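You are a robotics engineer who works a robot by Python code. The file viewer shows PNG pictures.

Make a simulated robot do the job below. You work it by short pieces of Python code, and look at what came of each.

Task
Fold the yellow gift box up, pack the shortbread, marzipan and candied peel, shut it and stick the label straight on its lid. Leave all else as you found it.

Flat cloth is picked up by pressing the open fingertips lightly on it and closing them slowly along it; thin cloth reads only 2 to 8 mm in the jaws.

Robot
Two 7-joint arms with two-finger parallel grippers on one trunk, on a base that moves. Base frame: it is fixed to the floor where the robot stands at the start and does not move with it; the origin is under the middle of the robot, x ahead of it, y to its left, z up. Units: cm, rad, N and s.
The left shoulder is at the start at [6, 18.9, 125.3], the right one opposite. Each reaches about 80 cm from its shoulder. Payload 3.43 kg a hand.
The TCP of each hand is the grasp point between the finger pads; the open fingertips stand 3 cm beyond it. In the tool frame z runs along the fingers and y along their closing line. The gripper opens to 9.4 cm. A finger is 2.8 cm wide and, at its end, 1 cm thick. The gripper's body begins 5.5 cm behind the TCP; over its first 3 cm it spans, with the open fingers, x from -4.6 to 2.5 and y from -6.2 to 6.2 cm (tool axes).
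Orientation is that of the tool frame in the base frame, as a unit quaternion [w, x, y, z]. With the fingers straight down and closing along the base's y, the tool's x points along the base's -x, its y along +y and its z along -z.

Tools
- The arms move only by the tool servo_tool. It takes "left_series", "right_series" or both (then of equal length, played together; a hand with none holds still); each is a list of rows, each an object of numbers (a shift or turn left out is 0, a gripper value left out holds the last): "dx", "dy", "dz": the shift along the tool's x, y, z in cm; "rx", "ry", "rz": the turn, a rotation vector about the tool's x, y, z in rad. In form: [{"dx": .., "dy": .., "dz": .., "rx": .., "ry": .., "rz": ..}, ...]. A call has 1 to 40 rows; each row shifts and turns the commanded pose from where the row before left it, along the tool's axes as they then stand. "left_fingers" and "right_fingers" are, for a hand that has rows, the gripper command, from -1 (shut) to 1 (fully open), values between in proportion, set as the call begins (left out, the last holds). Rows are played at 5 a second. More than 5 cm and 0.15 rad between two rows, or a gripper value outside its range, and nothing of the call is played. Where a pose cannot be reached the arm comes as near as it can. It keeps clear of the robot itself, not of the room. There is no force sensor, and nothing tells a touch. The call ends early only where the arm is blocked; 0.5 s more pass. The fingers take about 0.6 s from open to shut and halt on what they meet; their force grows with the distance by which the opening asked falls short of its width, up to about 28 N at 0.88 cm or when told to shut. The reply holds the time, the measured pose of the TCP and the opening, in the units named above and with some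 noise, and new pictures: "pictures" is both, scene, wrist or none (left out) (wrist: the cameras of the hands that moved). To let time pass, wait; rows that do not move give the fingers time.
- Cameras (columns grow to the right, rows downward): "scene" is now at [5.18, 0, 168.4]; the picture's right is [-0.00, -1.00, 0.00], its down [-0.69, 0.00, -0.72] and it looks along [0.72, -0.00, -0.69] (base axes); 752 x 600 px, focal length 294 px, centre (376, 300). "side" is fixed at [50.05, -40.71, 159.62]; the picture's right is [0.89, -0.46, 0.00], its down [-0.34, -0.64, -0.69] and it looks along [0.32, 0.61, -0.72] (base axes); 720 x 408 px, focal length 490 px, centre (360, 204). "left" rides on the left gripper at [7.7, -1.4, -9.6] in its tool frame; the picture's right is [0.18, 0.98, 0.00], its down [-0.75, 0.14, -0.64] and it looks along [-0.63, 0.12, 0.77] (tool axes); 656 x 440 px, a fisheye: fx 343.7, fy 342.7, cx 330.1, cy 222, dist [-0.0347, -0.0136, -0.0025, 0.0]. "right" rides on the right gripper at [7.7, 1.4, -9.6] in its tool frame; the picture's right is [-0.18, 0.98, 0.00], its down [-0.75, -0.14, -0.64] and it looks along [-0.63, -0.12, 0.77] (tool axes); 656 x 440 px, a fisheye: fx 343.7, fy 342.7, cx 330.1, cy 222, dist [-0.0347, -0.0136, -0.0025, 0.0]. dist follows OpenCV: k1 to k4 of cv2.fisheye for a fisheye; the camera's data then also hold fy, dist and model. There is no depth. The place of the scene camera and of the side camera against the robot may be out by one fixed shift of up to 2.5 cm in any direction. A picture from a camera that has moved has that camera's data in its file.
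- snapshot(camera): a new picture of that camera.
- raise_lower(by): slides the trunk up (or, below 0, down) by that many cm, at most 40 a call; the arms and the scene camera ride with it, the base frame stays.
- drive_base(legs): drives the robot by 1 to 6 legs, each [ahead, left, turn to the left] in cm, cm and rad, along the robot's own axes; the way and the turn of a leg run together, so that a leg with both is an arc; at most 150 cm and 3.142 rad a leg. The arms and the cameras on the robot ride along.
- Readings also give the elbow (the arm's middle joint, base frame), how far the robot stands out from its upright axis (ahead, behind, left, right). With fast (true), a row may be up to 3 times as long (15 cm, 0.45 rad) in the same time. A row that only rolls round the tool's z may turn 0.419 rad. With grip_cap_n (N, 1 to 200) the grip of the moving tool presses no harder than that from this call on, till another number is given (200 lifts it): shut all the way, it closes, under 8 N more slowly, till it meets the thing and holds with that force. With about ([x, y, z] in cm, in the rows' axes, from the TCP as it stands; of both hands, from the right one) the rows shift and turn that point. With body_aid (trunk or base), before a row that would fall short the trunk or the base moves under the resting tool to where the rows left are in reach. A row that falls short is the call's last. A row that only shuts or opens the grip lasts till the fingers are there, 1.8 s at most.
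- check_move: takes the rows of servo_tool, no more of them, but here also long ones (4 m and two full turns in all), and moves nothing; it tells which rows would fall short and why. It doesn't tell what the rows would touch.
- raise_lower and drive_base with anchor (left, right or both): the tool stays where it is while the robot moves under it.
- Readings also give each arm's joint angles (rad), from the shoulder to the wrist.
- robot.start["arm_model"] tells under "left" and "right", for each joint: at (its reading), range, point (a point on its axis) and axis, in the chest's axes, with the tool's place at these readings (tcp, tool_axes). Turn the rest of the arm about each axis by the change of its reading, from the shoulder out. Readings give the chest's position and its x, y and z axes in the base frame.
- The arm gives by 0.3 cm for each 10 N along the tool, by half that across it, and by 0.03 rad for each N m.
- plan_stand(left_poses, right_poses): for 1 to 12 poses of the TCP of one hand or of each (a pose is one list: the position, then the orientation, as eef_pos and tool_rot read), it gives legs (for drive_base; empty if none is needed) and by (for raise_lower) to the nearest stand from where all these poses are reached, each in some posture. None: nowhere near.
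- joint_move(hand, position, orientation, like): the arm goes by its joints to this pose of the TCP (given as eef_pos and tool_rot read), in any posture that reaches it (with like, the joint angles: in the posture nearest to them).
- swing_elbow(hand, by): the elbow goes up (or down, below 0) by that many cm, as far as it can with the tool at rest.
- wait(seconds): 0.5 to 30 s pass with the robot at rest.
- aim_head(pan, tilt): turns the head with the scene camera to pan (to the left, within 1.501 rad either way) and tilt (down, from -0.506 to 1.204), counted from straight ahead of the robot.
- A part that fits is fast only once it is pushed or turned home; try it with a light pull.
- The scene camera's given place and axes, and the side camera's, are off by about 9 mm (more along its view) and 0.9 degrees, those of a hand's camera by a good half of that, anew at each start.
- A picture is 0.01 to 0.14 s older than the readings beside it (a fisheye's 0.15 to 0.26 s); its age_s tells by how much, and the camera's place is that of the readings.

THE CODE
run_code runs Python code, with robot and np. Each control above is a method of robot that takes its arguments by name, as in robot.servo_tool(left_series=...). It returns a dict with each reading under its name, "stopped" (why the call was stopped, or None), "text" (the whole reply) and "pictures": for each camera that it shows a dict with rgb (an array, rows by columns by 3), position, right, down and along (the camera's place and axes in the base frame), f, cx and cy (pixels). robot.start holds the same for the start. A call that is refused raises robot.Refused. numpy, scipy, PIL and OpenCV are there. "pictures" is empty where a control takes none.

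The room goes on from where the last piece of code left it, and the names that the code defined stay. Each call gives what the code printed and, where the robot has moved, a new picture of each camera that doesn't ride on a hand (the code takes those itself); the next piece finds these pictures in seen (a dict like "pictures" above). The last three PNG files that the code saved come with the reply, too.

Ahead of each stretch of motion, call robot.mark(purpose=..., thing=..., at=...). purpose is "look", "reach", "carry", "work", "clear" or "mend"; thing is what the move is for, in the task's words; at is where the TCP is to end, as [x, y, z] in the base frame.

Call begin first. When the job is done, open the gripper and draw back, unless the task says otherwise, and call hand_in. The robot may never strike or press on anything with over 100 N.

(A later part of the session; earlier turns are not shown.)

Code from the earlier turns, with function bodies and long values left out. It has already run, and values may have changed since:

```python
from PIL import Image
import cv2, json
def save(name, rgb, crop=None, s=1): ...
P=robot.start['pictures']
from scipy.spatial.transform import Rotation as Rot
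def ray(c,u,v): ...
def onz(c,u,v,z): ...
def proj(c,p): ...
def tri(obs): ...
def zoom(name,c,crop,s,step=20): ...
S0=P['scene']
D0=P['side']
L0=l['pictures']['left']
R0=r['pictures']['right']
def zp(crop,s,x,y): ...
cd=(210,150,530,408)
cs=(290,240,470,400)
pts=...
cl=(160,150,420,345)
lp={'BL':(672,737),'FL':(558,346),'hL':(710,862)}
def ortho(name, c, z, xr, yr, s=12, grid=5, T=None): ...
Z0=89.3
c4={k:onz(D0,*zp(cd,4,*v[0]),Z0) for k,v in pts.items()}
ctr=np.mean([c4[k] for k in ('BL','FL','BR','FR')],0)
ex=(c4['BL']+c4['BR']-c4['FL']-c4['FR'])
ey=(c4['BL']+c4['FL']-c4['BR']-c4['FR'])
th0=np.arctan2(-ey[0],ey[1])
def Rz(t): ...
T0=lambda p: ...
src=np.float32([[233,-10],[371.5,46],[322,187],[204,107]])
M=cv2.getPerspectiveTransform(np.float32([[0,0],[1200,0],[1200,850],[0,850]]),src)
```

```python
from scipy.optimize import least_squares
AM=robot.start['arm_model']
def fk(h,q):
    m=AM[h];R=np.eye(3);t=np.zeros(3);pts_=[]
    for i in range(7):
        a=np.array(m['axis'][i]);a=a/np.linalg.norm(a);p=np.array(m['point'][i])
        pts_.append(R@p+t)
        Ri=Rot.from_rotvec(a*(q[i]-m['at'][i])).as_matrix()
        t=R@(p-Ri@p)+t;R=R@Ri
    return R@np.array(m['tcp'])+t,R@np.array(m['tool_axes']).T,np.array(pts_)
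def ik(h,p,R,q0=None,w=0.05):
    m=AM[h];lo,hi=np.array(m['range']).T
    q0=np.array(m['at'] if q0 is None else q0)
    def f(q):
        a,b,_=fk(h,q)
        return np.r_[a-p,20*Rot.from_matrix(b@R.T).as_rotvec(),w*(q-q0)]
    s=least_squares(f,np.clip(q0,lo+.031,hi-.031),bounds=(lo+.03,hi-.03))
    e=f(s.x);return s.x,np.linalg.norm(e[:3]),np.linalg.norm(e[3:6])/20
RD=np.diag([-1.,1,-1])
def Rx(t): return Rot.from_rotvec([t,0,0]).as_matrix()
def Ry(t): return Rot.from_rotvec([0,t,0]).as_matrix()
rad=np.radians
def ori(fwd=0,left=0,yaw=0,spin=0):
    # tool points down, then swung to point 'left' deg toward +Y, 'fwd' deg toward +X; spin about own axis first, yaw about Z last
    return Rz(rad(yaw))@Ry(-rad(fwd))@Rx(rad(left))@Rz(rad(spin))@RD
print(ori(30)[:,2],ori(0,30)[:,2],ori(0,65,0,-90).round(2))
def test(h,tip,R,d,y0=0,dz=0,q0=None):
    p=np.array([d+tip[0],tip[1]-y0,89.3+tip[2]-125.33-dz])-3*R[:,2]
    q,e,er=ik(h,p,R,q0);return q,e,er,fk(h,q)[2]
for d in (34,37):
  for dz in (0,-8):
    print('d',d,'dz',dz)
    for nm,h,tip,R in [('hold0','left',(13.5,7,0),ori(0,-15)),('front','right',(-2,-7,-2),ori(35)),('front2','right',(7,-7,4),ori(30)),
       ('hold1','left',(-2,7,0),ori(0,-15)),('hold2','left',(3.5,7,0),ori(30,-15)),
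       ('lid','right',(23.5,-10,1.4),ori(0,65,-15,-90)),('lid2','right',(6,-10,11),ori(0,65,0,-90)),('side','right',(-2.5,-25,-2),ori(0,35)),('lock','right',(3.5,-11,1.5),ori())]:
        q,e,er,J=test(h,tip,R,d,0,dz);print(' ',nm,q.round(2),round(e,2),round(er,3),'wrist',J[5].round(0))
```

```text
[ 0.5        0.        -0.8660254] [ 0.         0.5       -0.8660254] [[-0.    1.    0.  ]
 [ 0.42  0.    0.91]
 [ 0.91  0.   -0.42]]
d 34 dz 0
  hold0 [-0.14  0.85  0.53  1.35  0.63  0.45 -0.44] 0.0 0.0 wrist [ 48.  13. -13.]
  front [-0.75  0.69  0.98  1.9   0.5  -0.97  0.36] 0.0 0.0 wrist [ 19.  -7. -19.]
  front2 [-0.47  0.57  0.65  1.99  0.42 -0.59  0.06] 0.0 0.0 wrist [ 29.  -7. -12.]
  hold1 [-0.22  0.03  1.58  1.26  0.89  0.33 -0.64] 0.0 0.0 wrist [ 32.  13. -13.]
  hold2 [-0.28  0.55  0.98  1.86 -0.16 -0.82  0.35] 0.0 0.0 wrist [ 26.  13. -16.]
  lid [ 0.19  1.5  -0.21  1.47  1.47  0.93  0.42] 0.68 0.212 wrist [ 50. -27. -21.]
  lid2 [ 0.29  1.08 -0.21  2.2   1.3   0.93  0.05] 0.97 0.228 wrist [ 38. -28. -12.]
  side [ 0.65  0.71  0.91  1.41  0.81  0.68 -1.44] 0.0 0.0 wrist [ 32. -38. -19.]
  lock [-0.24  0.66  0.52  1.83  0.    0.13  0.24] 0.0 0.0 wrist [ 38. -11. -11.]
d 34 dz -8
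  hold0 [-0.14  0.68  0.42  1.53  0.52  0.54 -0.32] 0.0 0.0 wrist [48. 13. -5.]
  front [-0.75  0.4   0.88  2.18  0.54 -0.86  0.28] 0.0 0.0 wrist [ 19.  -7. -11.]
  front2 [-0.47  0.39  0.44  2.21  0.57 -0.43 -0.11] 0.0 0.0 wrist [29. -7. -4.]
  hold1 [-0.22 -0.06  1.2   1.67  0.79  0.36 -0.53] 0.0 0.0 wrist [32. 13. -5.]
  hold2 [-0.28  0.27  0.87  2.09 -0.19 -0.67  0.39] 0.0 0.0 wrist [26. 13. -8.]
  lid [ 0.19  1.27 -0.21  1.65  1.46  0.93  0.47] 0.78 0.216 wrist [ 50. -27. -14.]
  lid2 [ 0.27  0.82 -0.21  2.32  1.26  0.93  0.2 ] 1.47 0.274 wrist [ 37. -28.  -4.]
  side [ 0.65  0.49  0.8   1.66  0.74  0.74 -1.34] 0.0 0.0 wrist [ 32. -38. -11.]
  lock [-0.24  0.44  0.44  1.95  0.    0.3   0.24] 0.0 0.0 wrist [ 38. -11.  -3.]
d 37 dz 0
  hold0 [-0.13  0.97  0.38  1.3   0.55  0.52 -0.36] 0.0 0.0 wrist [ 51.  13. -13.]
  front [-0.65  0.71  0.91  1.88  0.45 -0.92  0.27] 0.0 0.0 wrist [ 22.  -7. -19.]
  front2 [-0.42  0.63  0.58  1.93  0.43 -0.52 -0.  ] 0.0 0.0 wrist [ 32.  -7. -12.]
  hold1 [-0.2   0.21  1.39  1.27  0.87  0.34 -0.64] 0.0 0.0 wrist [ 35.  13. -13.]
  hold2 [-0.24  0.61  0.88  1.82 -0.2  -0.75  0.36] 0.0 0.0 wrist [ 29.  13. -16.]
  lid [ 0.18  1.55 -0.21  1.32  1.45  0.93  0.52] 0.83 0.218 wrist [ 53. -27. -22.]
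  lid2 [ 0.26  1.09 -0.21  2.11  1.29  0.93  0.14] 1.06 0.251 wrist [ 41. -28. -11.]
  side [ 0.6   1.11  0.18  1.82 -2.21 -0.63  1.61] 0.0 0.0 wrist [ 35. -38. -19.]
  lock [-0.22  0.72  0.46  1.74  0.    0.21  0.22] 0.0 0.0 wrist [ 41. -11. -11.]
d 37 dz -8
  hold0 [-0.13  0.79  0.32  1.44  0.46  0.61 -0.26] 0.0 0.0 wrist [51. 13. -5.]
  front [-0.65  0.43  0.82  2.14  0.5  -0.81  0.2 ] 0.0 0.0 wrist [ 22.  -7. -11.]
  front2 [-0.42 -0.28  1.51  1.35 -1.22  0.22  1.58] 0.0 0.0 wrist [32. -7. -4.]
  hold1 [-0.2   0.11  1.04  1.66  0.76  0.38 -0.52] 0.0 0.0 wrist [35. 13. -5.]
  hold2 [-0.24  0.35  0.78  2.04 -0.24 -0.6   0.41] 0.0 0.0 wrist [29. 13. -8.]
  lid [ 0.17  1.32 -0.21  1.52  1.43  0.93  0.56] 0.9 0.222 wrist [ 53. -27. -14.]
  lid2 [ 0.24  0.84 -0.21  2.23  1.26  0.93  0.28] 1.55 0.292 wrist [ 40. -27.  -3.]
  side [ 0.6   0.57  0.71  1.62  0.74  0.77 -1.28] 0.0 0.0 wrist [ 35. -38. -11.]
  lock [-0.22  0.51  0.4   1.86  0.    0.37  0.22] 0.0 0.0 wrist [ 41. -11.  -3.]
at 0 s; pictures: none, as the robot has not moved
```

```python
def leg(dx,dy,t):
    if abs(t)<1e-6: return [dx,dy,0]
    A=np.array([[np.sin(t),-(1-np.cos(t))],[1-np.cos(t),np.sin(t)]])/t
    a=np.linalg.solve(A,[dx,dy]);return [float(a[0]),float(a[1]),float(t)]
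hd=rad(19.3)
tgt=np.array([69.6,1.0])-51*np.array([np.cos(hd),np.sin(hd)])
print(tgt,leg(*tgt,hd))
robot.mark(purpose='reach',thing='yellow gift box',at=[54.5,9.3,111.0])
r1=robot.drive_base(legs=[leg(*tgt,hd)])
print(r1['text'])
def snap(c): return robot.snapshot(camera=c)['pictures'][c]
L1=snap('left');R1=snap('right');S1=snap('scene');D1=snap('side')
save('a.png',L1['rgb'],None,1.5);save('b.png',R1['rgb'],None,1.5)
```

```text
[ 21.46615147 -15.85623403] [18.59221701290515, -19.321440810382246, 0.3368485456349056]
clock: 2.4
left_eef_pos: [54.44, 9.07, 110.96]
left_tool_rot: [-0.002, -0.167, 0.986, 0.0]
left_opening: 9.41
left_joint angles: [-0.182, 0.26, 0.325, 1.957, 0.0, 0.602, 0.182]
left_elbow: [36.23, 6.21, 151.69]
right_eef_pos: [56.4, -14.72, 102.21]
right_tool_rot: [-0.002, -0.166, 0.986, 0.0]
right_opening: 9.4
right_joint angles: [-0.302, 0.344, 0.489, 2.091, 0.002, 0.218, 0.3]
right_elbow: [48.73, -20.39, 148.46]
trunk travel left (down, up): [-82.5, 16.5]
robot x, y, heading: [21.31, -16.0, 0.335]
stands out: [44.4, 26.2, 26.4, 27.2]
chest position: [21.56, -16.11, 125.21]
chest axes: [[0.9442, 0.3295, -0.0024], [-0.3295, 0.9442, 0.0006], [0.0025, 0.0002, 1.0]]
head pan, tilt: [-0.002, 0.764]
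at 2 s; pictures: scene, side, a.png, b.png
```

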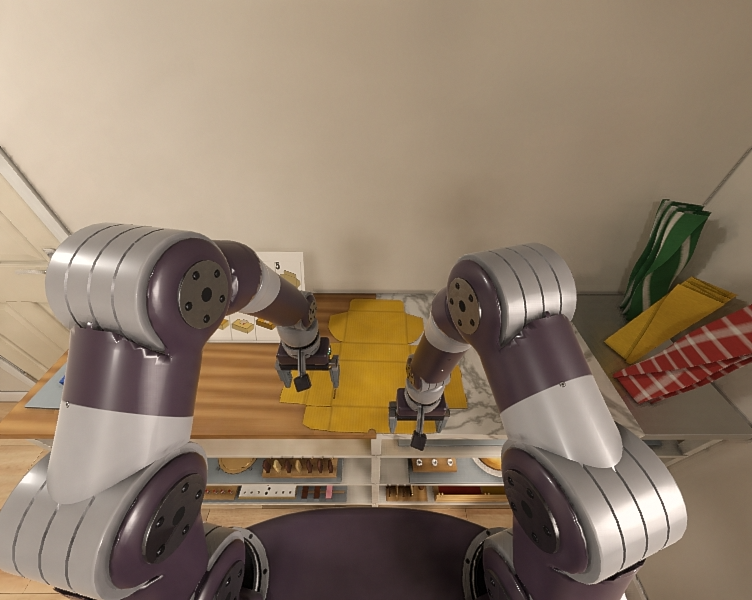

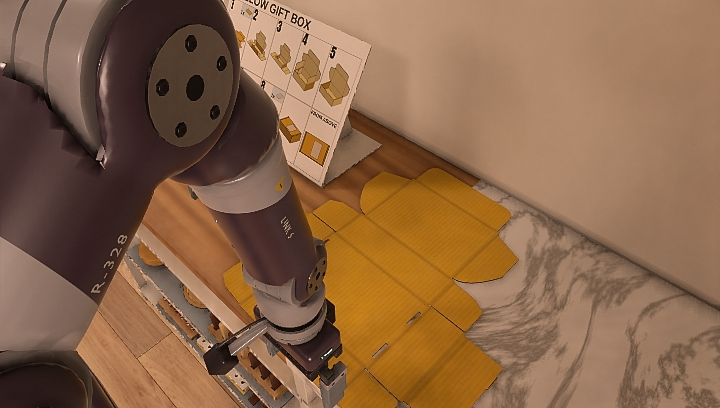

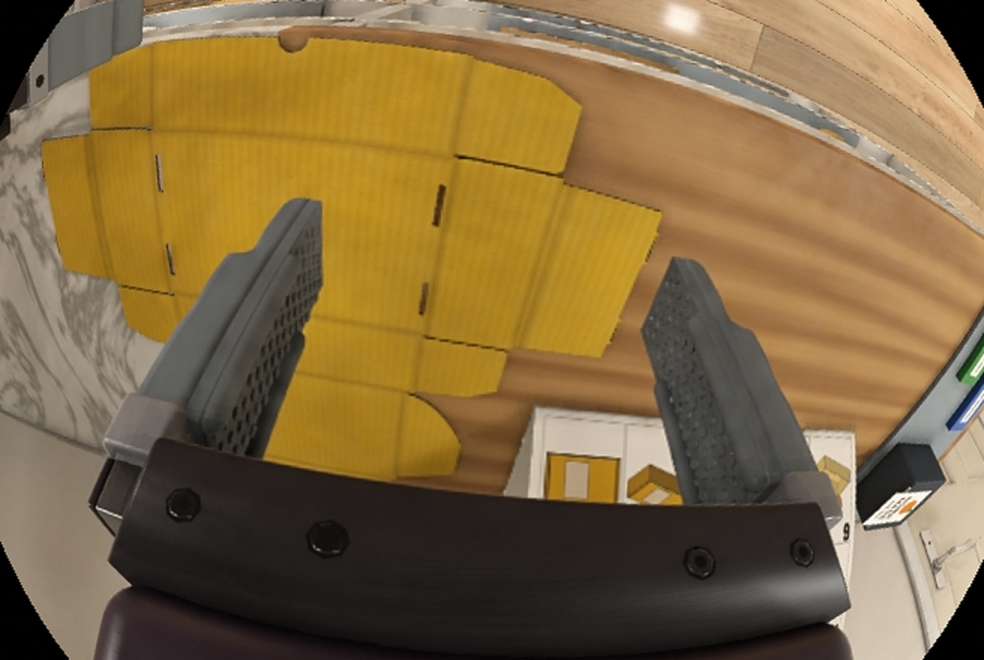

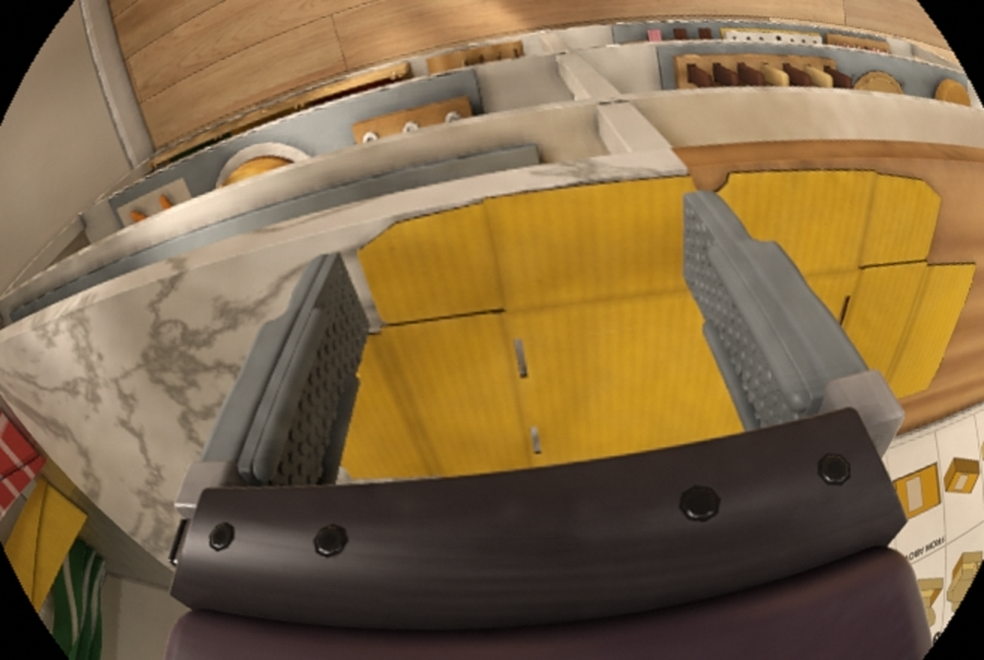

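```python
feat={}
for s,n in ((1,'L'),(-1,'R')):
    for k,p in dict(F=(-7.7,11.4),B=(7.7,11.4),s1=(-3.95,11.0),s2=(3.95,11.0),ef=(-7.7,18.4),eb=(7.7,18.4),wf=(-7.0,26.1),wb=(7.0,26.1),n=(14.5,10.8),lf=(26.4,16.6),t=(29,10.3),ec=(-13,18.2),ed=(13,18.2)).items():
        feat[k+n]=np.array([p[0],p[1]*s,0.])
feat['notch']=np.array([-14,0,0.])
def patch(c,p,T,half=2.2,s=15):
    g=np.arange(half,-half-1e-6,-1/s);X,Y=np.meshgrid(g+p[0],g+p[1],indexing='ij')
    uv=proj(c,T(np.stack([X,Y,np.full_like(X,p[2])],-1))).astype(np.float32)
    return cv2.remap(np.asarray(c['rgb']).astype(np.uint8),uv[...,0],uv[...,1],cv2.INTER_CUBIC)
views=dict(D0=D0,S0=S0,S1=S1,L0=L0,L1=L1,R1=R1)
rows=[]
for vn,c in views.items():
    row=[]
    for k,p in feat.items():
        a=patch(c,p,T0,2.6,9).copy();cv2.putText(a,k,(0,9),0,.33,(0,255,255),1);row.append(np.pad(a,((1,1),(1,1),(0,0))))
    rows.append(np.hstack(row))
Image.fromarray(np.vstack(rows)).save('a.png')
def mont(name,items,half=30,s=6):
    out=[]
    for c,(u,v) in items:
        u=int(round(u));v=int(round(v));zoom('t.tmp.png',c,(u-half,v-half,u+half,v+half),s,10);out.append(np.array(Image.open('t.tmp.png')))
    import os;os.remove('t.tmp.png')
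    n=min(4,len(out))
    while len(out)%n: out.append(np.zeros_like(out[0]))
    Image.fromarray(np.vstack([np.hstack(out[i:i+n]) for i in range(0,len(out),n)])).save(name)
mont('b.png',[(L1,(207,165)),(L1,(450,200)),(R1,(225,200)),(R1,(470,160))],42,4)
def toolcam(h):
    sg=-1 if h=='left' else 1
    rr=robot.start;R=Rot.from_quat(np.roll(rr[h+'_tool_rot'],-1)).as_matrix();c=P[h]
    d=dict(c);d['position']=R.T@(c['position']-rr[h+'_eef_pos'])
    for k in('right','down','along'): d[k]=R.T@c[k]
    return d
for h in('left','right'):
    tc=toolcam(h);print(h,tc['position'].round(2),[proj(tc,[x,y,3]).round(1) for y in(-4.7,4.7) for x in(-1.4,-.8,.8,1.4)])
```

```text
left [ 7.71 -1.34 -9.83] [array([222.9, 182.8]), array([223. , 171.9]), array([223.7, 140.7]), array([224.1, 128.2]), array([418.4, 212.3]), array([422.6, 202.6]), array([434., 175.]), array([438.4, 163.9])]
right [ 7.59  1.5  -9.64] [array([238.4, 211.9]), array([234.1, 202.1]), array([222.4, 174.2]), array([217.8, 163.1]), array([436.2, 181.9]), array([436.1, 170.9]), array([435.3, 139.2]), array([434.8, 126.5])]
at 2 s; pictures: a.png, b.png
```

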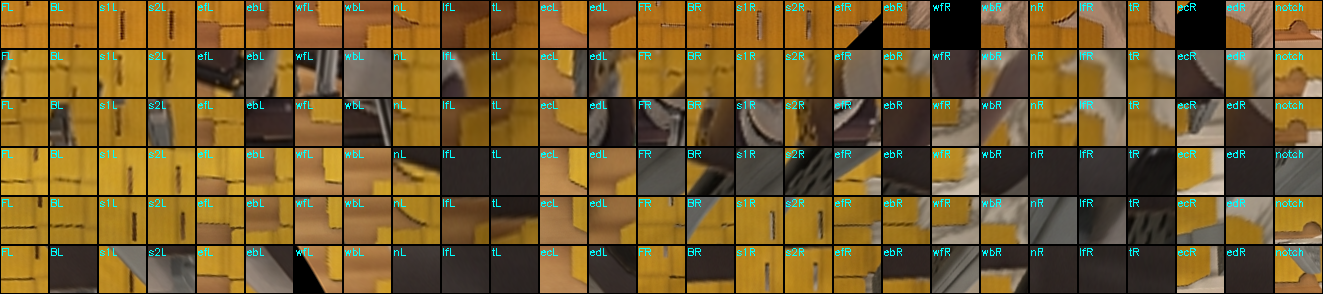

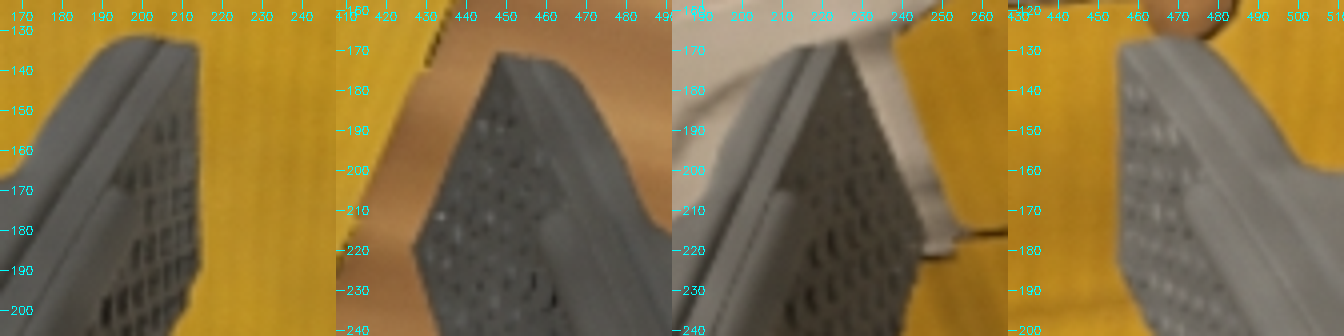

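```python
for i in range(5):
    a=robot.snapshot(camera='left');b=robot.snapshot(camera='right')
    print(a['pictures']['left']['position'],a['pictures']['left']['along'],b['pictures']['right']['position'],b['pictures']['right']['along'])
print(a.keys())
for i in range(3):
    k=robot.check_move(left_series=[{'dz':0.0}]);print(k['text']);print(k.keys())
```

```text
[ 47.68   5.12 120.8 ] [ 0.5546  0.3191 -0.7686] [ 48.78 -15.85 111.7 ] [ 0.6329  0.0955 -0.7684]
[ 47.68   5.12 120.8 ] [ 0.5546  0.3191 -0.7686] [ 48.78 -15.85 111.7 ] [ 0.6329  0.0955 -0.7684]
[ 47.68   5.12 120.8 ] [ 0.5546  0.3191 -0.7686] [ 48.78 -15.85 111.7 ] [ 0.6329  0.0955 -0.7684]
[ 47.68   5.12 120.8 ] [ 0.5546  0.3191 -0.7686] [ 48.78 -15.85 111.7 ] [ 0.6329  0.0955 -0.7684]
[ 47.68   5.12 120.8 ] [ 0.5546  0.3191 -0.7686] [ 48.78 -15.85 111.7 ] [ 0.6329  0.0955 -0.7684]
dict_keys(['stopped', 'text', 'taken', 'pictures'])
every row is in reach
dict_keys(['stopped', 'text', 'every row is in reach', 'pictures'])
every row is in reach
dict_keys(['stopped', 'text', 'every row is in reach', 'pictures'])
every row is in reach
dict_keys(['stopped', 'text', 'every row is in reach', 'pictures'])
at 2 s; pictures: scene, side
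```

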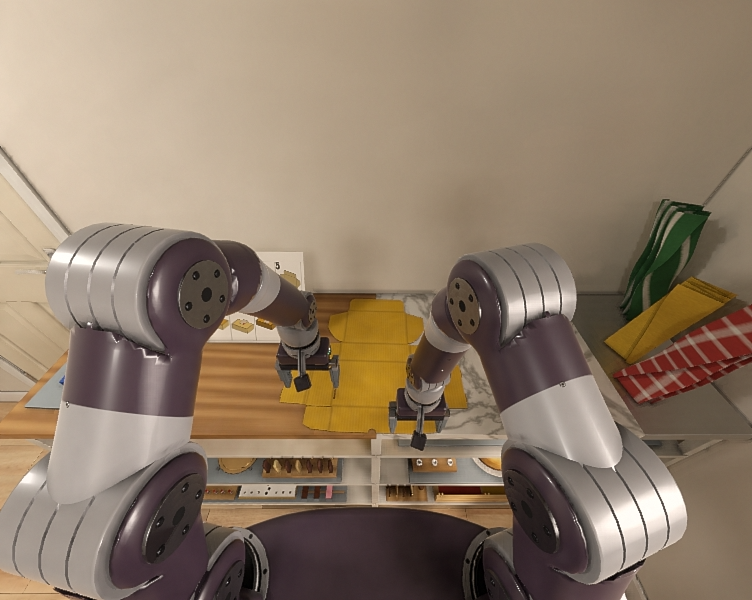

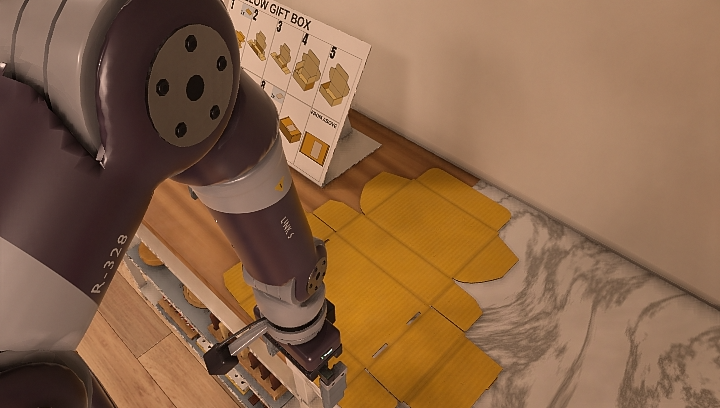

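```python
def fimg(a):
    a=a.astype(np.float32)+4
    y=np.log(a[...,1]/a[...,2]);y=np.clip((y-0.75)/0.5,0,1)
    l_=np.log(a[...,0]+a[...,1]);l_=np.clip(l_-cv2.medianBlur(cv2.normalize(l_,None,0,255,cv2.NORM_MINMAX).astype(np.uint8),15)/255*(l_.max()-l_.min())-l_.min(),-.5,0)
    return cv2.GaussianBlur(y+2*l_,(0,0),1.2)
ok=dict(D0='FL BL s1L s2L efL ebL wfL wbL ecL edL FR BR s1R s2R ebR wbR edR nL nR lfR',S0='FL BL s1L s2L s1R s2R ebR nR lfR FR BR',S1='FL s1L efL wfL ecL nR lfR wbR wfR',
 L0='FL BL s1L s2L efL ebL wfL wbL ecL edL ecR wfR',L1='FL BL s1L s2L efL ebL wfL wbL ecL edL FR s1R s2R efR ebR wfR wbR edR nL',R1='FL efL ecL FR s1R s2R efR ecR')
ok={k:v.split() for k,v in ok.items()}
obs=[]
for k,p in feat.items():
    vs=[v for v in views if k in ok[v]]
    if len(vs)<2: continue
    ref='D0' if 'D0' in vs else ('L1' if 'L1' in vs else vs[0])
    p0=p.copy()
    if ref!='D0': p0=p+[-1.1,-0.9,0]
    hw=2.0 if k[0]=='s' else 1.5
    t=fimg(patch(views[ref],p0,T0,hw+.6,15))[9:-9,9:-9]
    for v in vs:
        if v==ref: obs.append((v,k,proj(views[v],T0(p0))));continue
        a=fimg(patch(views[v],p,T0,hw+2.2,15));m=cv2.matchTemplate(a,t,cv2.TM_CCOEFF_NORMED)
        i,j=np.unravel_index(m.argmax(),m.shape);c0=(m.shape[0]-1)/2
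        d=np.array([(c0-i)/15,(c0-j)/15,0])
        print(v,k,d[:2].round(2),round(float(m.max()),2),end=' | ')
        if m.max()>0.6: obs.append((v,k,proj(views[v],T0(p+d))))
    print()
mont('b.png',[(L1,(121,337)),(L1,(218,359)),(L1,(466,374)),(L1,(535,367)),(R1,(147,357)),(R1,(220,360)),(R1,(466,335)),(R1,(556,312))],18,6)
```

```text
Traceback (most recent call last):
  File "code10", line 20, in <module>
    a=fimg(patch(views[v],p,T0,hw+2.2,15));m=cv2.matchTemplate(a,t,cv2.TM_CCOEFF_NORMED)
                                             ~~~~~~~~~~~~~~~~~^^^^^^^^^^^^^^^^^^^^^^^^^^
cv2.error: OpenCV(4.12.0) /io/opencv/modules/imgproc/src/templmatch.cpp:1168: error: (-215:Assertion failed) (depth == CV_8U || depth == CV_32F) && type == _templ.type() && _img.dims() <= 2 in function 'matchTemplate'
at 2 s; pictures: none, as the robot has not moved
```

```python
_f=fimg
def fimg(a): return np.ascontiguousarray(_f(a),dtype=np.float32)
obs=[]
for k,p in feat.items():
    vs=[v for v in views if k in ok[v]]
    if len(vs)<2: continue
    ref='D0' if 'D0' in vs else ('L1' if 'L1' in vs else vs[0])
    p0=p.copy()
    if ref!='D0': p0=p+[-1.1,-0.9,0]
    hw=2.0 if k[0]=='s' else 1.5
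    t=np.ascontiguousarray(fimg(patch(views[ref],p0,T0,hw+.6,15))[9:-9,9:-9])
    for v in vs:
        if v==ref: obs.append((v,k,proj(views[v],T0(p0))));continue
        a=fimg(patch(views[v],p,T0,hw+2.2,15));m=cv2.matchTemplate(a,t,cv2.TM_CCOEFF_NORMED)
        i,j=np.unravel_index(m.argmax(),m.shape);c0=(m.shape[0]-1)/2
        d=np.array([(c0-i)/15,(c0-j)/15,0])
        print(v,k,d[:2].round(2),round(float(m.max()),2),end=' | ')
        if m.max()>0.6: obs.append((v,k,proj(views[v],T0(p+d))))
    print()
mont('b.png',[(L1,(121,337)),(L1,(218,359)),(L1,(466,374)),(L1,(535,367)),(R1,(147,357)),(R1,(220,360)),(R1,(466,335)),(R1,(556,312))],18,6)
```

```text
S0 FL [-0.27 -0.8 ] 0.54 | S1 FL [0.07 0.6 ] 0.88 | L0 FL [-1.  -0.8] 0.85 | L1 FL [-0.67 -1.4 ] 0.93 | R1 FL [-0.93 -1.2 ] 0.95 | 
S0 BL [-0.4 -2.2] 0.67 | L0 BL [-0.8  -1.27] 0.63 | L1 BL [-0.6  -1.67] 0.84 | 
S0 s1L [1.27 0.13] 0.77 | S1 s1L [-0.6   0.33] 0.76 | L0 s1L [-0.87 -0.87] 0.95 | L1 s1L [-0.6  -1.33] 0.94 | 
S0 s2L [0.47 0.2 ] 0.78 | L0 s2L [-1.  -0.8] 0.95 | L1 s2L [-0.67 -1.27] 0.93 | 
S1 efL [0.33 0.67] 0.9 | L0 efL [-0.93 -0.8 ] 0.96 | L1 efL [-0.67 -1.27] 0.97 | R1 efL [-0.93 -1.13] 0.99 | 
L0 ebL [-1.  -0.8] 0.91 | L1 ebL [-0.67 -1.33] 0.96 | 
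S1 wfL [0.33 0.8 ] 0.96 | L0 wfL [-0.93 -0.67] 0.97 | L1 wfL [-0.67 -1.13] 0.97 | 
L0 wbL [-1.07 -0.67] 0.98 | L1 wbL [-0.73 -1.13] 0.98 | 
L1 nL [-0.6  -1.13] 0.95 | 
S1 ecL [0.07 0.6 ] 0.97 | L0 ecL [-1.  -0.8] 0.99 | L1 ecL [-0.73 -1.27] 0.99 | R1 ecL [-0.93 -1.2 ] 1.0 | 
L0 edL [-1.07 -0.73] 0.97 | L1 edL [-0.67 -1.27] 0.97 | 
S0 FR [0.13 0.07] 0.67 | L1 FR [-0.47 -1.47] 0.98 | R1 FR [-0.73 -0.87] 0.96 | 
S0 BR [1.2  2.13] 0.6 | 
S0 s1R [0.13 0.  ] 0.84 | L1 s1R [-0.47 -1.47] 0.96 | R1 s1R [-0.8  -0.87] 0.96 | 
S0 s2R [0.2  0.07] 0.87 | L1 s2R [-0.53 -1.33] 0.97 | R1 s2R [-0.87 -0.8 ] 0.98 | 
R1 efR [-1.4  -0.33] 0.97 | 
S0 ebR [-0.07  0.07] 0.86 | L1 ebR [-0.53 -1.07] 0.97 | 
S1 wfR [-0.8   0.27] 0.97 | L0 wfR [-1.53 -0.13] 0.97 | 
S1 wbR [-0.67 -0.27] 0.9 | L1 wbR [-0.53 -1.07] 0.99 | 
S0 nR [0.53 0.  ] 0.73 | S1 nR [0.2  0.13] 0.85 | 
S0 lfR [0.4 0.2] 0.98 | S1 lfR [0.2  0.13] 0.98 | 
R1 ecR [-0.87 -1.  ] 0.97 | 
L1 edR [-0.53 -1.07] 0.98 |
at 2 s; pictures: b.png
```

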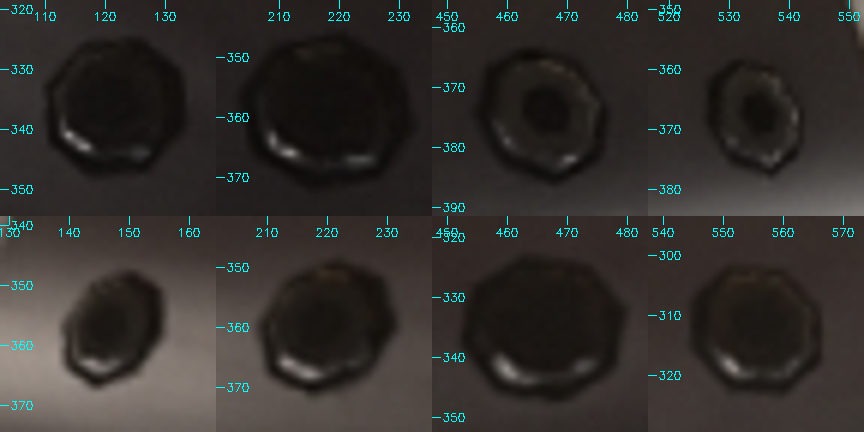

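```python
def camR(c):
    M=np.array([c['right'],c['down'],c['along']],float).T
    U,_,V=np.linalg.svd(M);return U@V
def corr(c,e):
    d=dict(c);R=camR(c);d['position']=np.array(c['position'])+R@e[:3];R2=R@Rot.from_rotvec(e[3:]).as_matrix()
    d['right'],d['down'],d['along']=R2.T;return d
TC={}
for h,sg in(('left',1),('right',-1)):
    al=np.array([-0.6304,sg*0.1179,0.7672]);ri=np.array([sg*0.1838,0.983,0]);d=dict(P[h])
    d.update(position=np.array([7.7,-sg*1.4,-9.6]),right=ri,along=al,down=np.cross(al,ri));TC[h]=d
def toolpose(h,c):
    R=camR(c)@camR(TC[h]).T;return np.array(c['position'])-R@TC[h]['position'],R
tips={'left':[((1,-1),(213.8,133.5)),((-1,-1),(214.5,189)),((1,1),(448,170.5)),((-1,1),(426.5,219))],
      'right':[((1,-1),(226,167.5)),((-1,-1),(246,217)),((1,1),(456,128)),((-1,1),(455.5,188))]}
scr={'left':[(121.7,336.2),(218,359),(465.8,374.5),(534.3,368)],'right':[(147.3,357.2),(220.3,360),(466.2,335),(555.7,312.4)]}
keys=sorted({k for v,k,u in obs});cam_of=dict(D='side',S='scene',L='left',R='right');cn=['side','scene','left','right']
def unpack(x):
    E={n:x[6*i:6*i+6] for i,n in enumerate(cn)};return E,x[24],x[25:28],x[28:34],x[34:].reshape(-1,2)
def res(x):
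    E,z,g,sc,pp=unpack(x);o=[]
    cc={v:corr(c,E[cam_of[v[0]]]) for v,c in views.items()}
    for v,k,u in obs: o+=list((proj(cc[v],[*pp[keys.index(k)],z])-u)/0.7)
    for h in('left','right'):
        tc=corr(TC[h],E[h])
        for (a,b),u in tips[h]: o+=list((proj(tc,[a*g[0],b*g[1],g[2]])-u)/1.2)
        for q,u in zip(([sc[0],-sc[1],sc[2]],[sc[3],-sc[4],sc[5]],[sc[3],sc[4],sc[5]],[sc[0],sc[1],sc[2]]),scr[h]): o+=list((proj(tc,q)-u)/0.7)
        o+=list(E[h][:3]/0.3)+list(E[h][3:]/0.006)
    for n in('side','scene'): o+=list(E[n][:3]/1.3)+list(E[n][3:]/0.01)
    o+=[(g[0]-1.4)/.15,(g[1]-4.7)/.4,(g[2]-3)/.3]
    return np.array(o)
x0=np.r_[np.zeros(24),89.3,1.4,5,3,2.5,4,-6,2.5,2,-6,np.concatenate([T0(feat[k])[:2] for k in keys])]
s=least_squares(res,x0,loss='soft_l1',x_scale='jac')
E,ZT,g,sc,pp=unpack(s.x)
cov=np.linalg.pinv(s.jac.T@s.jac)
print({k:v.round(3) for k,v in E.items()},ZT,np.sqrt(cov[24,24]),g,np.sqrt(np.diag(cov)[25:28]),sc,np.median(abs(s.fun)))
print(s.fun[2*len(obs):].round(1))
good=[i for i,k in enumerate(keys) if k in ok['D0']]
def fit2(A,B):
    a=A-A.mean(0);b=B-B.mean(0);t=np.arctan2((a[:,0]*b[:,1]-a[:,1]*b[:,0]).sum(),(a*b).sum())
    return t,B.mean(0)-Rz(t)[:2,:2]@A.mean(0),np.sqrt((b**2).sum()/(a**2).sum())
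print(fit2(np.array([feat[keys[i]][:2] for i in good]),pp[good]))
```

```text
{'side': array([ 1.005e+00,  9.160e-01, -1.664e+00,  1.000e-03,  3.000e-03,
       -1.000e-03]), 'scene': array([ 1.255,  0.99 , -0.032,  0.008,  0.002, -0.01 ]), 'left': array([ 0.091, -0.046,  0.507, -0.009, -0.005,  0.003]), 'right': array([-0.473,  0.296,  0.29 ,  0.002, -0.006,  0.006])} 88.51482326111204 0.3420400152214498 [1.35665023 4.7352884  2.39495797] [0.03577334 0.09313842 0.33725088] [ 2.41597329  3.88769621 -6.89618091  2.38320292  2.14397343 -6.88111717] 0.272561992380856
[-0.3 -0.4 -0.4  0.4 -0.1 -0.1 -0.2  0.7 -0.3  0.5  0.1  0.1 -0.1 -0.4
 -0.1 -0.7  0.3 -0.2  1.7 -1.4 -0.9  0.5  0.2 -0.3  0.9 -0.3  0.1  0.7
  0.3 -2.9  0.  -0.7 -0.1 -0.4  0.2  0.6 -0.   0.6 -1.6  1.   1.   0.3
 -1.1  1.1  0.8  0.7 -1.3  0.1  0.3 -0.1  1.   0.8 -0.   0.8  0.2 -1.
 -0.3  0.1 -2. ]
(np.float64(0.3061405975668643), array([70.67132664,  0.15772062]), np.float64(1.0198035678838877))
at 2 s; pictures: none, as the robot has not moved
```

```python
from scipy.spatial.transform import Slerp
def C(name,c): return corr(c,E[name])
def csnap(n): return C(n,snap(n))
def meas(h): return toolpose(h,snap(h))
BOX=dict(o=np.array([70.67,0.16,88.5]),t=0.3061)
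def toW(p,B=None):
    B=B or BOX;return np.asarray(p,float)@Rz(B['t']).T+B['o']
def toB(p,B=None):
    B=B or BOX;return (np.asarray(p,float)-B['o'])@Rz(B['t'])
TIP=3.0
def pose(tip,R,B=None):
    B=B or BOX;Rw=Rz(B['t'])@R;return toW(tip,B)-TIP*Rw[:,2],Rw
def unpose(pr,B=None):
    B=B or BOX;p,R=pr;return toB(p+TIP*R[:,2],B),Rz(-B['t'])@R
CMD={h:meas(h) for h in('left','right')}
def seg(a,b,n,ease=False):
    sl=Slerp([0,1],Rot.from_matrix([a[1],b[1]]));out=[]
    ta=a[0]+TIP*a[1][:,2];tb=b[0]+TIP*b[1][:,2]
    for i in range(1,n+1):
        u=i/n
        if ease: u=0.5*u+0.5*(3*u*u-2*u**3)
        R=sl(u).as_matrix();out.append((ta+(tb-ta)*u-TIP*R[:,2],R))
    return out
def need(a,b,v=3.5,w=0.12):
    return max(1,int(np.ceil(max(np.linalg.norm(a[0]-b[0])/v,Rot.from_matrix(a[1].T@b[1]).magnitude()/w)-1e-6)))
def chain(h,ways,v=3.5,w=0.12,start=None,smooth=0):
    a=start or CMD[h];first=a;out=[]
    for b in ways:
        out+=seg(a,b[:2],b[2] if len(b)>2 else need(a,b,v,w));a=b[:2]
    for _ in range(smooth):
        ps=[first]+out
        out=[((ps[i-1][0]+2*ps[i][0]+ps[i+1][0])/4,Rot.from_matrix([ps[i-1][1],ps[i][1],ps[i+1][1]]).mean([1,2,1]).as_matrix()) for i in range(1,len(ps)-1)]+[ps[-1]]
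    return out
def stretch(h,path,n):
    ps=[CMD[h]]+path;sl=Slerp(np.arange(len(ps)),Rot.from_matrix([p[1] for p in ps]));Pp=np.array([p[0] for p in ps])
    return [(np.array([np.interp(u,np.arange(len(ps)),Pp[:,k]) for k in range(3)]),sl(u).as_matrix()) for u in np.linspace(0,len(path),n+1)[1:]]
def torows(a,path):
    rows=[]
    for b in path:
        d=a[1].T@(b[0]-a[0]);r_=Rot.from_matrix(a[1].T@b[1]).as_rotvec()
        rows.append(dict(zip(('dx','dy','dz','rx','ry','rz'),map(float,np.r_[d,r_]))));a=b
    return rows
def check(L=None,R=None,sl=None,sr=None):
    kw={}
    if L: kw['left_series']=torows(sl or CMD['left'],L)
    if R: kw['right_series']=torows(sr or CMD['right'],R)
    t=robot.check_move(**kw)['text'];print(t);return t
LAST=r1
def report(hs=('left','right')):
    for h in hs:
        m=meas(h);t,R=unpose(m);tc,Rc=unpose(CMD[h])
        print(h,'tip',t.round(2),'err',(t-tc).round(2),'rot',np.degrees(Rot.from_matrix(R@Rc.T).as_rotvec()).round(1),'open',LAST[h+'_opening'],'q',np.round(LAST[h+'_joint angles'],2))
def go(L=None,R=None,lf=None,rf=None,quiet=False,**kw):
    global LAST
    n=max(len(L or []),len(R or []))
    if L and len(L)<n: L=L+[L[-1]]*(n-len(L))
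    if R and len(R)<n: R=R+[R[-1]]*(n-len(R))
    for i in range(0,n,40):
        k=dict(kw)
        if L: k['left_series']=torows(CMD['left'],L[i:i+40])
        if R: k['right_series']=torows(CMD['right'],R[i:i+40])
        if lf is not None: k['left_fingers']=lf
        if rf is not None: k['right_fingers']=rf
        LAST=robot.servo_tool(**k)
        if L: CMD['left']=L[i:i+40][-1]
        if R: CMD['right']=R[i:i+40][-1]
        if LAST['stopped'] or 'short' in LAST['text']:
            print('STOPPED',LAST['stopped']);print(LAST['text']);break
    if not quiet: report()
    return LAST
def mark(purpose,thing,pr): robot.mark(purpose=purpose,thing=thing,at=[round(float(x),1) for x in pr[0]])
def simq(h,path,q0=None,show=4):
    q=np.array(LAST[h+'_joint angles'] if q0 is None else q0);Rc=np.array(LAST['chest axes']).T;pc=np.array(LAST['chest position'])
    for i,(p,R) in enumerate(path):
        q2,e,er=ik(h,Rc.T@(p-pc),Rc.T@R,q);dq=abs(q2-q).max();q=q2
        if i%show==show-1 or i==len(path)-1 or e>.1 or er>.02 or dq>.5: print(i,q.round(2),round(e,2),round(er,2),'dq %.2f'%dq,'wrist',fk(h,q)[2][5].round(0))
    return q
report()
# table edge in the blank's frame
Lc=C('left',L1);Rc_=C('right',R1)
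ortho('a.png',Lc,-0.15,(-20,10),(-30,32),20,2,toW);ortho('b.png',Rc_,-0.15,(-20,10),(-30,32),20,2,toW)
B2=dict(o=toW([-11.3,0,0]),t=BOX['t'])
p=chain('right',[pose((15.8,-21,5),ori(0,52,-10),B2),pose((15.8,-9.5,1),ori(0,52,-10),B2),pose((3.5,-9.5,7),ori(0,52,0),B2),pose((-8,-22,12),ori(15,35),B2),pose((-16,-12,10),ori(28,25),B2),pose((-14.5,-7,-2),ori(28,25),B2)])
simq('right',p);check(R=p[:40])
```

```text
left tip [-12.8   13.29  19.68] err [0. 0. 0.] rot [0. 0. 0.] open 9.41 q [-0.18  0.26  0.32  1.96  0.    0.6   0.18]
right tip [-17.98  -9.85  10.59] err [0. 0. 0.] rot [0. 0. 0.] open 9.4 q [-0.3   0.34  0.49  2.09  0.    0.22  0.3 ]
0 [-0.15  0.29  0.67  1.9   0.41  0.28 -0.21] 0.0 0.0 dq 0.51 wrist [ 36. -14.  -3.]
3 [ 0.19  0.48  0.8   1.43  0.84  0.63 -0.84] 0.0 0.0 dq 0.14 wrist [ 43. -26.  -8.]
6 [ 0.38  1.31 -0.21  1.57  1.02  0.93 -1.02] 0.3 0.04 dq 0.89 wrist [ 49. -36. -14.]
7 [ 0.4   1.37 -0.21  1.49  1.1   0.93 -1.03] 0.97 0.16 dq 0.08 wrist [ 50. -37. -16.]
8 [ 0.35  1.4  -0.21  1.48  1.14  0.93 -1.04] 0.74 0.12 dq 0.05 wrist [ 50. -35. -17.]
9 [ 0.3   1.43 -0.21  1.47  1.18  0.93 -1.04] 0.54 0.1 dq 0.05 wrist [ 51. -33. -18.]
10 [ 0.25  1.46 -0.21  1.45  1.22  0.93 -1.04] 0.37 0.07 dq 0.05 wrist [ 51. -30. -19.]
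11 [ 0.19  1.5  -0.21  1.42  1.27  0.93 -1.04] 0.22 0.04 dq 0.05 wrist [ 52. -28. -21.]
12 [ 0.21  1.42 -0.21  1.58  1.27  0.93 -1.14] 0.19 0.04 dq 0.16 wrist [ 49. -28. -19.]
13 [ 0.22  1.34 -0.21  1.72  1.27  0.93 -1.22] 0.17 0.04 dq 0.14 wrist [ 47. -28. -18.]
14 [ 0.23  1.28 -0.21  1.85  1.25  0.93 -1.3 ] 0.15 0.03 dq 0.13 wrist [ 45. -28. -16.]
15 [ 0.25  1.22 -0.21  1.97  1.24  0.93 -1.37] 0.12 0.03 dq 0.12 wrist [ 43. -28. -15.]
19 [ 0.5   0.94 -0.15  2.35  1.3   0.73 -1.83] 0.0 0.0 dq 0.12 wrist [ 32. -33.  -9.]
23 [ 0.6   0.55  0.4   2.54  2.01  0.71 -2.79] 0.0 0.0 dq 0.33 wrist [ 20. -29.  -7.]
27 [ 0.03 -0.05  1.61  1.95  2.59  0.93 -2.79] 0.0 0.0 dq 0.21 wrist [ 15. -19. -14.]
28 [-0.09  0.09  1.63  1.79  2.67  0.93 -2.74] 0.32 0.03 dq 0.15 wrist [ 16. -18. -16.]
29 [-0.21  0.25  1.63  1.64  2.74  0.93 -2.69] 0.52 0.05 dq 0.16 wrist [ 17. -17. -19.]
right hand would fall short: row 7, 8, 23, 24, 25, 26, 27, 28, 29, 30 (row 7: joint 6 at its end (1 is at the shoulder); short by 0.8 cm and 0.035 rad; the last pose is in reach with the trunk moved by 10.0 cm; with body_aid the robot looks for a place from which the rows are in reach)
at 2 s; pictures: scene, side, a.png, b.png
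```

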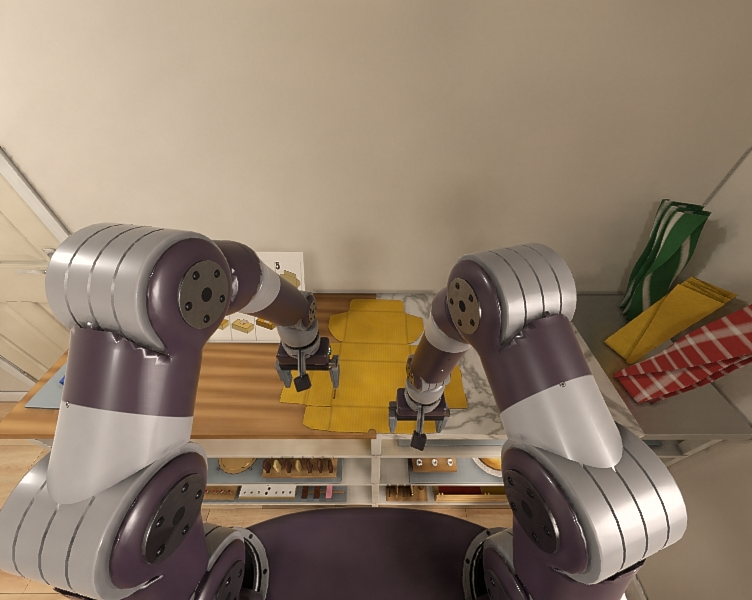

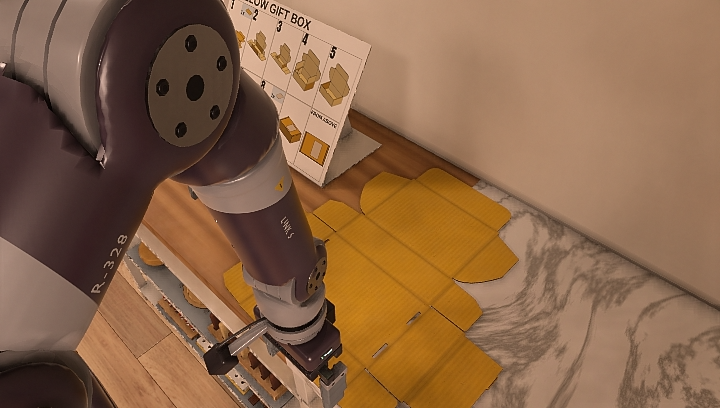

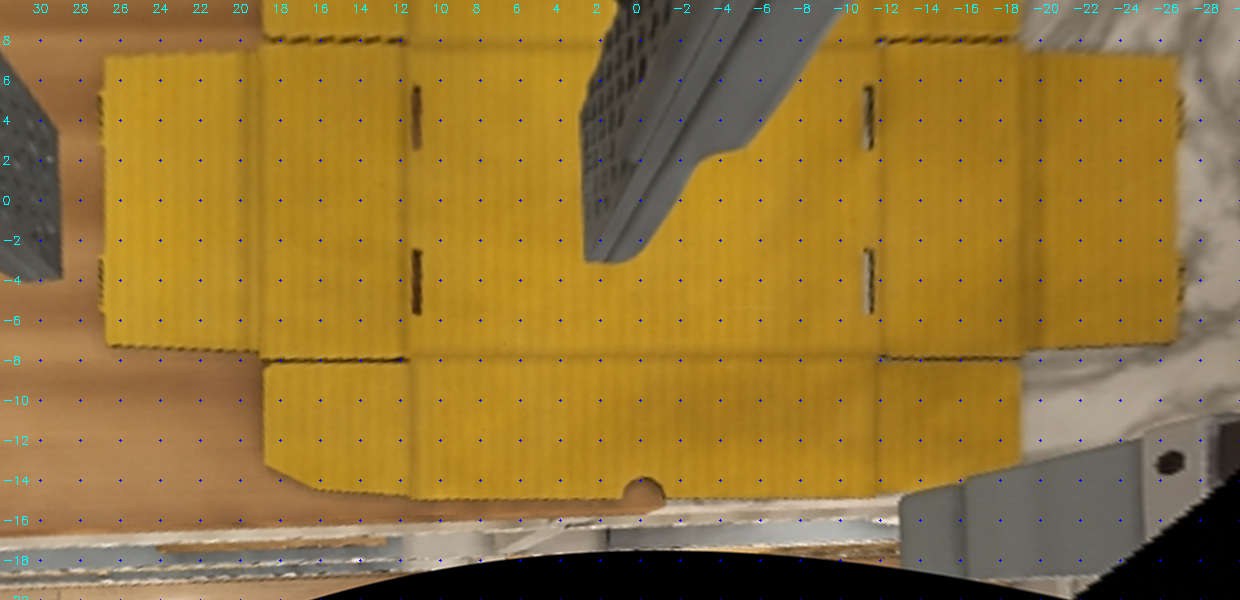

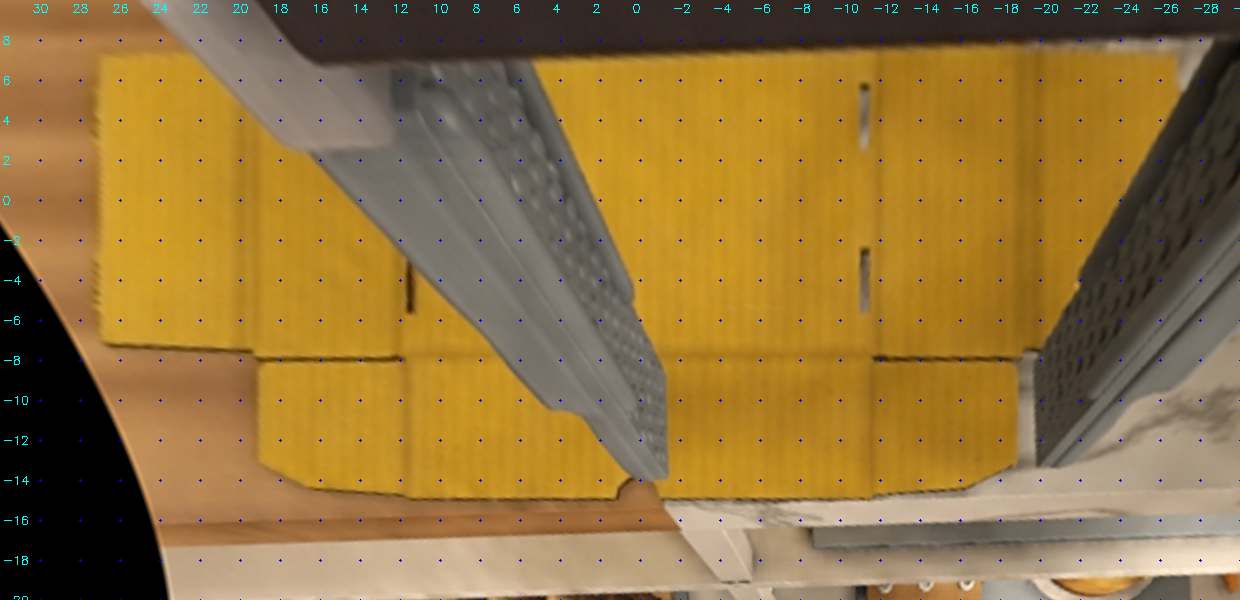

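```python
ways=[pose((-2,-17,13),ori(25,0),B2),pose((8,-22,11),ori(30,30),B2),pose((15.8,-21,5),ori(0,52,0),B2),pose((15.8,-9.5,1),ori(0,52,0),B2),pose((3.5,-9.5,7),ori(0,55,10),B2),pose((8,-17,3),ori(0,50,0),B2),pose((2,-9,3),ori(0,50,-10),B2),pose((-8,-20,12),ori(15,35),B2),pose((-17,-12,8),ori(28,20),B2),pose((-14.5,-7,-2),ori(28,20),B2),pose((-4,-7,4),ori(28,20),B2),pose((-9,-16,3),ori(20,20),B2),pose((-3,-10,3),ori(20,20),B2),pose((-6,-29,4),ori(0,35),B2),pose((-6,-26,-2),ori(0,35),B2),pose((0,-11,12),ori(0,35),B2),pose((0,-11,2),ori(0,0),B2)]
p=chain('right',ways)
simq('right',p,show=5)
_=check(R=ways[:12]);_=check(R=ways[:3]+ways[13:])
```

```text
3 [-0.08 -0.28  1.2   1.89 -2.73  0.12  2.83] 0.0 0.0 dq 1.95 wrist [ 28. -17.  -2.]
4 [-0.02 -0.28  1.29  1.73 -2.83  0.02  2.87] 0.53 0.09 dq 0.16 wrist [ 30. -18.  -3.]
5 [ 0.2  -0.28  1.41  1.58 -1.6  -0.28  1.44] 0.0 0.0 dq 1.44 wrist [ 31. -24.  -4.]
9 [ 0.45  0.37  1.1   1.16 -1.97 -0.79  1.62] 0.0 0.0 dq 0.18 wrist [ 40. -35.  -9.]
14 [ 0.41  1.37  0.36  0.54 -2.31 -1.4   2.38] 0.0 0.0 dq 0.26 wrist [ 55. -40. -17.]
19 [ 0.21  1.17  0.6   0.73 -2.15 -1.18  2.25] 0.0 0.0 dq 0.16 wrist [ 53. -29. -20.]
24 [ 0.34  0.91  0.78  0.96 -2.21 -1.15  2.08] 0.0 0.0 dq 0.06 wrist [ 47. -34. -18.]
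29 [ 0.31  0.48  1.14  1.32 -1.83 -0.86  1.76] 0.0 0.0 dq 0.15 wrist [ 36. -29. -16.]
34 [ 0.58 -0.23  1.35  1.84 -1.88 -0.66  1.31] 0.0 0.0 dq 0.20 wrist [ 23. -30.  -7.]
39 [-0.2  -0.04  1.63  1.94 -0.29 -0.96  0.38] 0.0 0.0 dq 0.18 wrist [ 14. -17. -14.]
44 [-0.22  0.16  1.39  1.75 -0.33 -0.74  0.48] 0.0 0.0 dq 0.09 wrist [ 23. -15. -15.]
49 [ 0.16  0.22  1.21  1.84 -0.78 -0.57  0.56] 0.0 0.0 dq 0.12 wrist [ 25. -22. -13.]
54 [ 0.43  0.6   0.67  1.89 -1.6  -0.51  1.16] 0.0 0.0 dq 0.31 wrist [ 31. -31. -13.]
59 [ 0.65  1.01  0.41  1.67 -2.25 -0.64  1.64] 0.0 0.0 dq 0.09 wrist [ 33. -40. -19.]
64 [ 0.31  0.69  0.38  1.9  -2.06 -0.67  1.83] 0.0 0.0 dq 0.07 wrist [ 38. -29.  -9.]
69 [-0.01  0.68  0.3   1.96 -2.13 -0.36  2.2 ] 0.0 0.0 dq 0.11 wrist [ 40. -19.  -7.]
72 [-0.19  1.08 -0.21  2.18 -2.75 -0.09  2.97] 0.2 0.04 dq 0.33 wrist [ 40. -12. -11.]
right hand would fall short: row 1, 9, 10, 11, 12 (row 1: joint 2 at its end (1 is at the shoulder); short by 1.6 cm and 0.087 rad; another posture of the arm reaches the last pose; with body_aid the robot looks for a place from which the rows are in reach)
right hand would fall short: row 1, 7 (row 1: joint 2 at its end (1 is at the shoulder); short by 1.6 cm and 0.087 rad; another posture of the arm reaches the last pose; with body_aid the robot looks for a place from which the rows are in reach)
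at 2 s; pictures: scene, side
```

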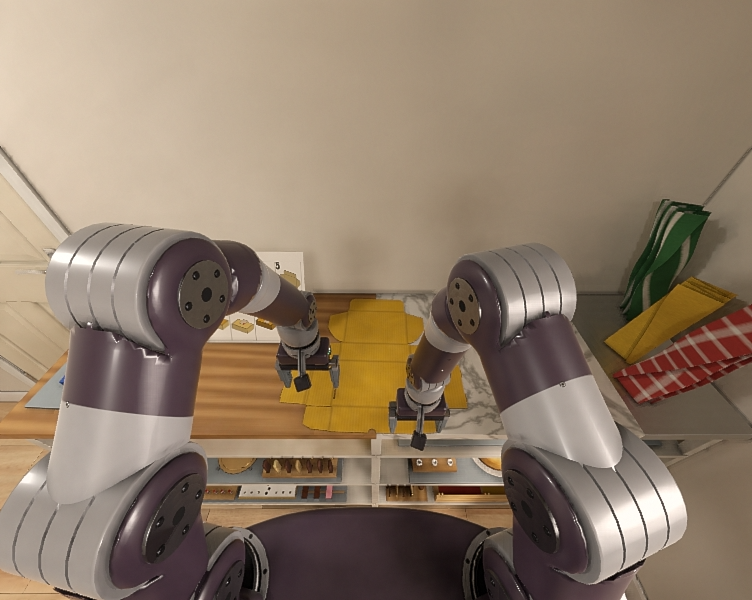

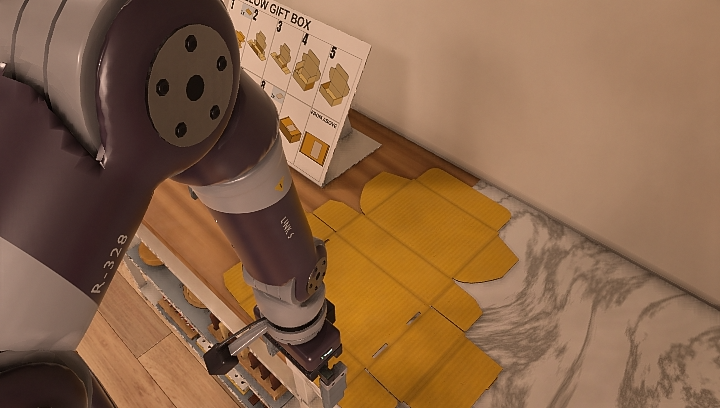

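```python
pl=chain('left',[pose((-3,8.5,9),ori()),pose((-1.5,7.5,2.5),ori())],smooth=1)
pr=chain('right',[pose((-18.5,-8.5,7),ori(20,6)),pose((-20.3,-7.3,1.0),ori(32,12))],w=0.09,smooth=1)
n=max(len(pl),len(pr));pl=stretch('left',pl,n);pr=stretch('right',pr,n)
simq('right',pr,show=2)
t=check(pl,pr)
if 'every row' in t:
    mark('reach','yellow gift box',pl[-1])
    go(pl,pr,lf=-1,rf=-1)
    L2=snap('left');R2=snap('right')
    save('a.png',L2['rgb'],None,1.5);save('b.png',R2['rgb'],None,1.5);print(LAST['text'])
```

```text
1 [-0.33  0.37  0.5   2.2   0.13 -0.07  0.2 ] 0.0 0.0 dq 0.17 wrist [ 30. -11.  -4.]
3 [-0.37  0.37  0.62  2.23  0.08 -0.36  0.3 ] 0.0 0.0 dq 0.15 wrist [ 27. -11.  -6.]
5 [-0.42  0.44  0.79  2.2   0.07 -0.72  0.35] 0.0 0.0 dq 0.19 wrist [ 23. -11. -10.]
7 [-0.48  0.6   0.99  2.05  0.08 -1.09  0.39] 0.0 0.0 dq 0.18 wrist [ 19. -12. -16.]
right hand would fall short: row 8 (row 8: the arm would meet the robot's body; short by 1.1 cm and 0.035 rad; the last pose is in reach with the trunk moved by 5.0 cm; with body_aid the robot looks for a place from which the rows are in reach)
at 2 s; pictures: scene, side
```

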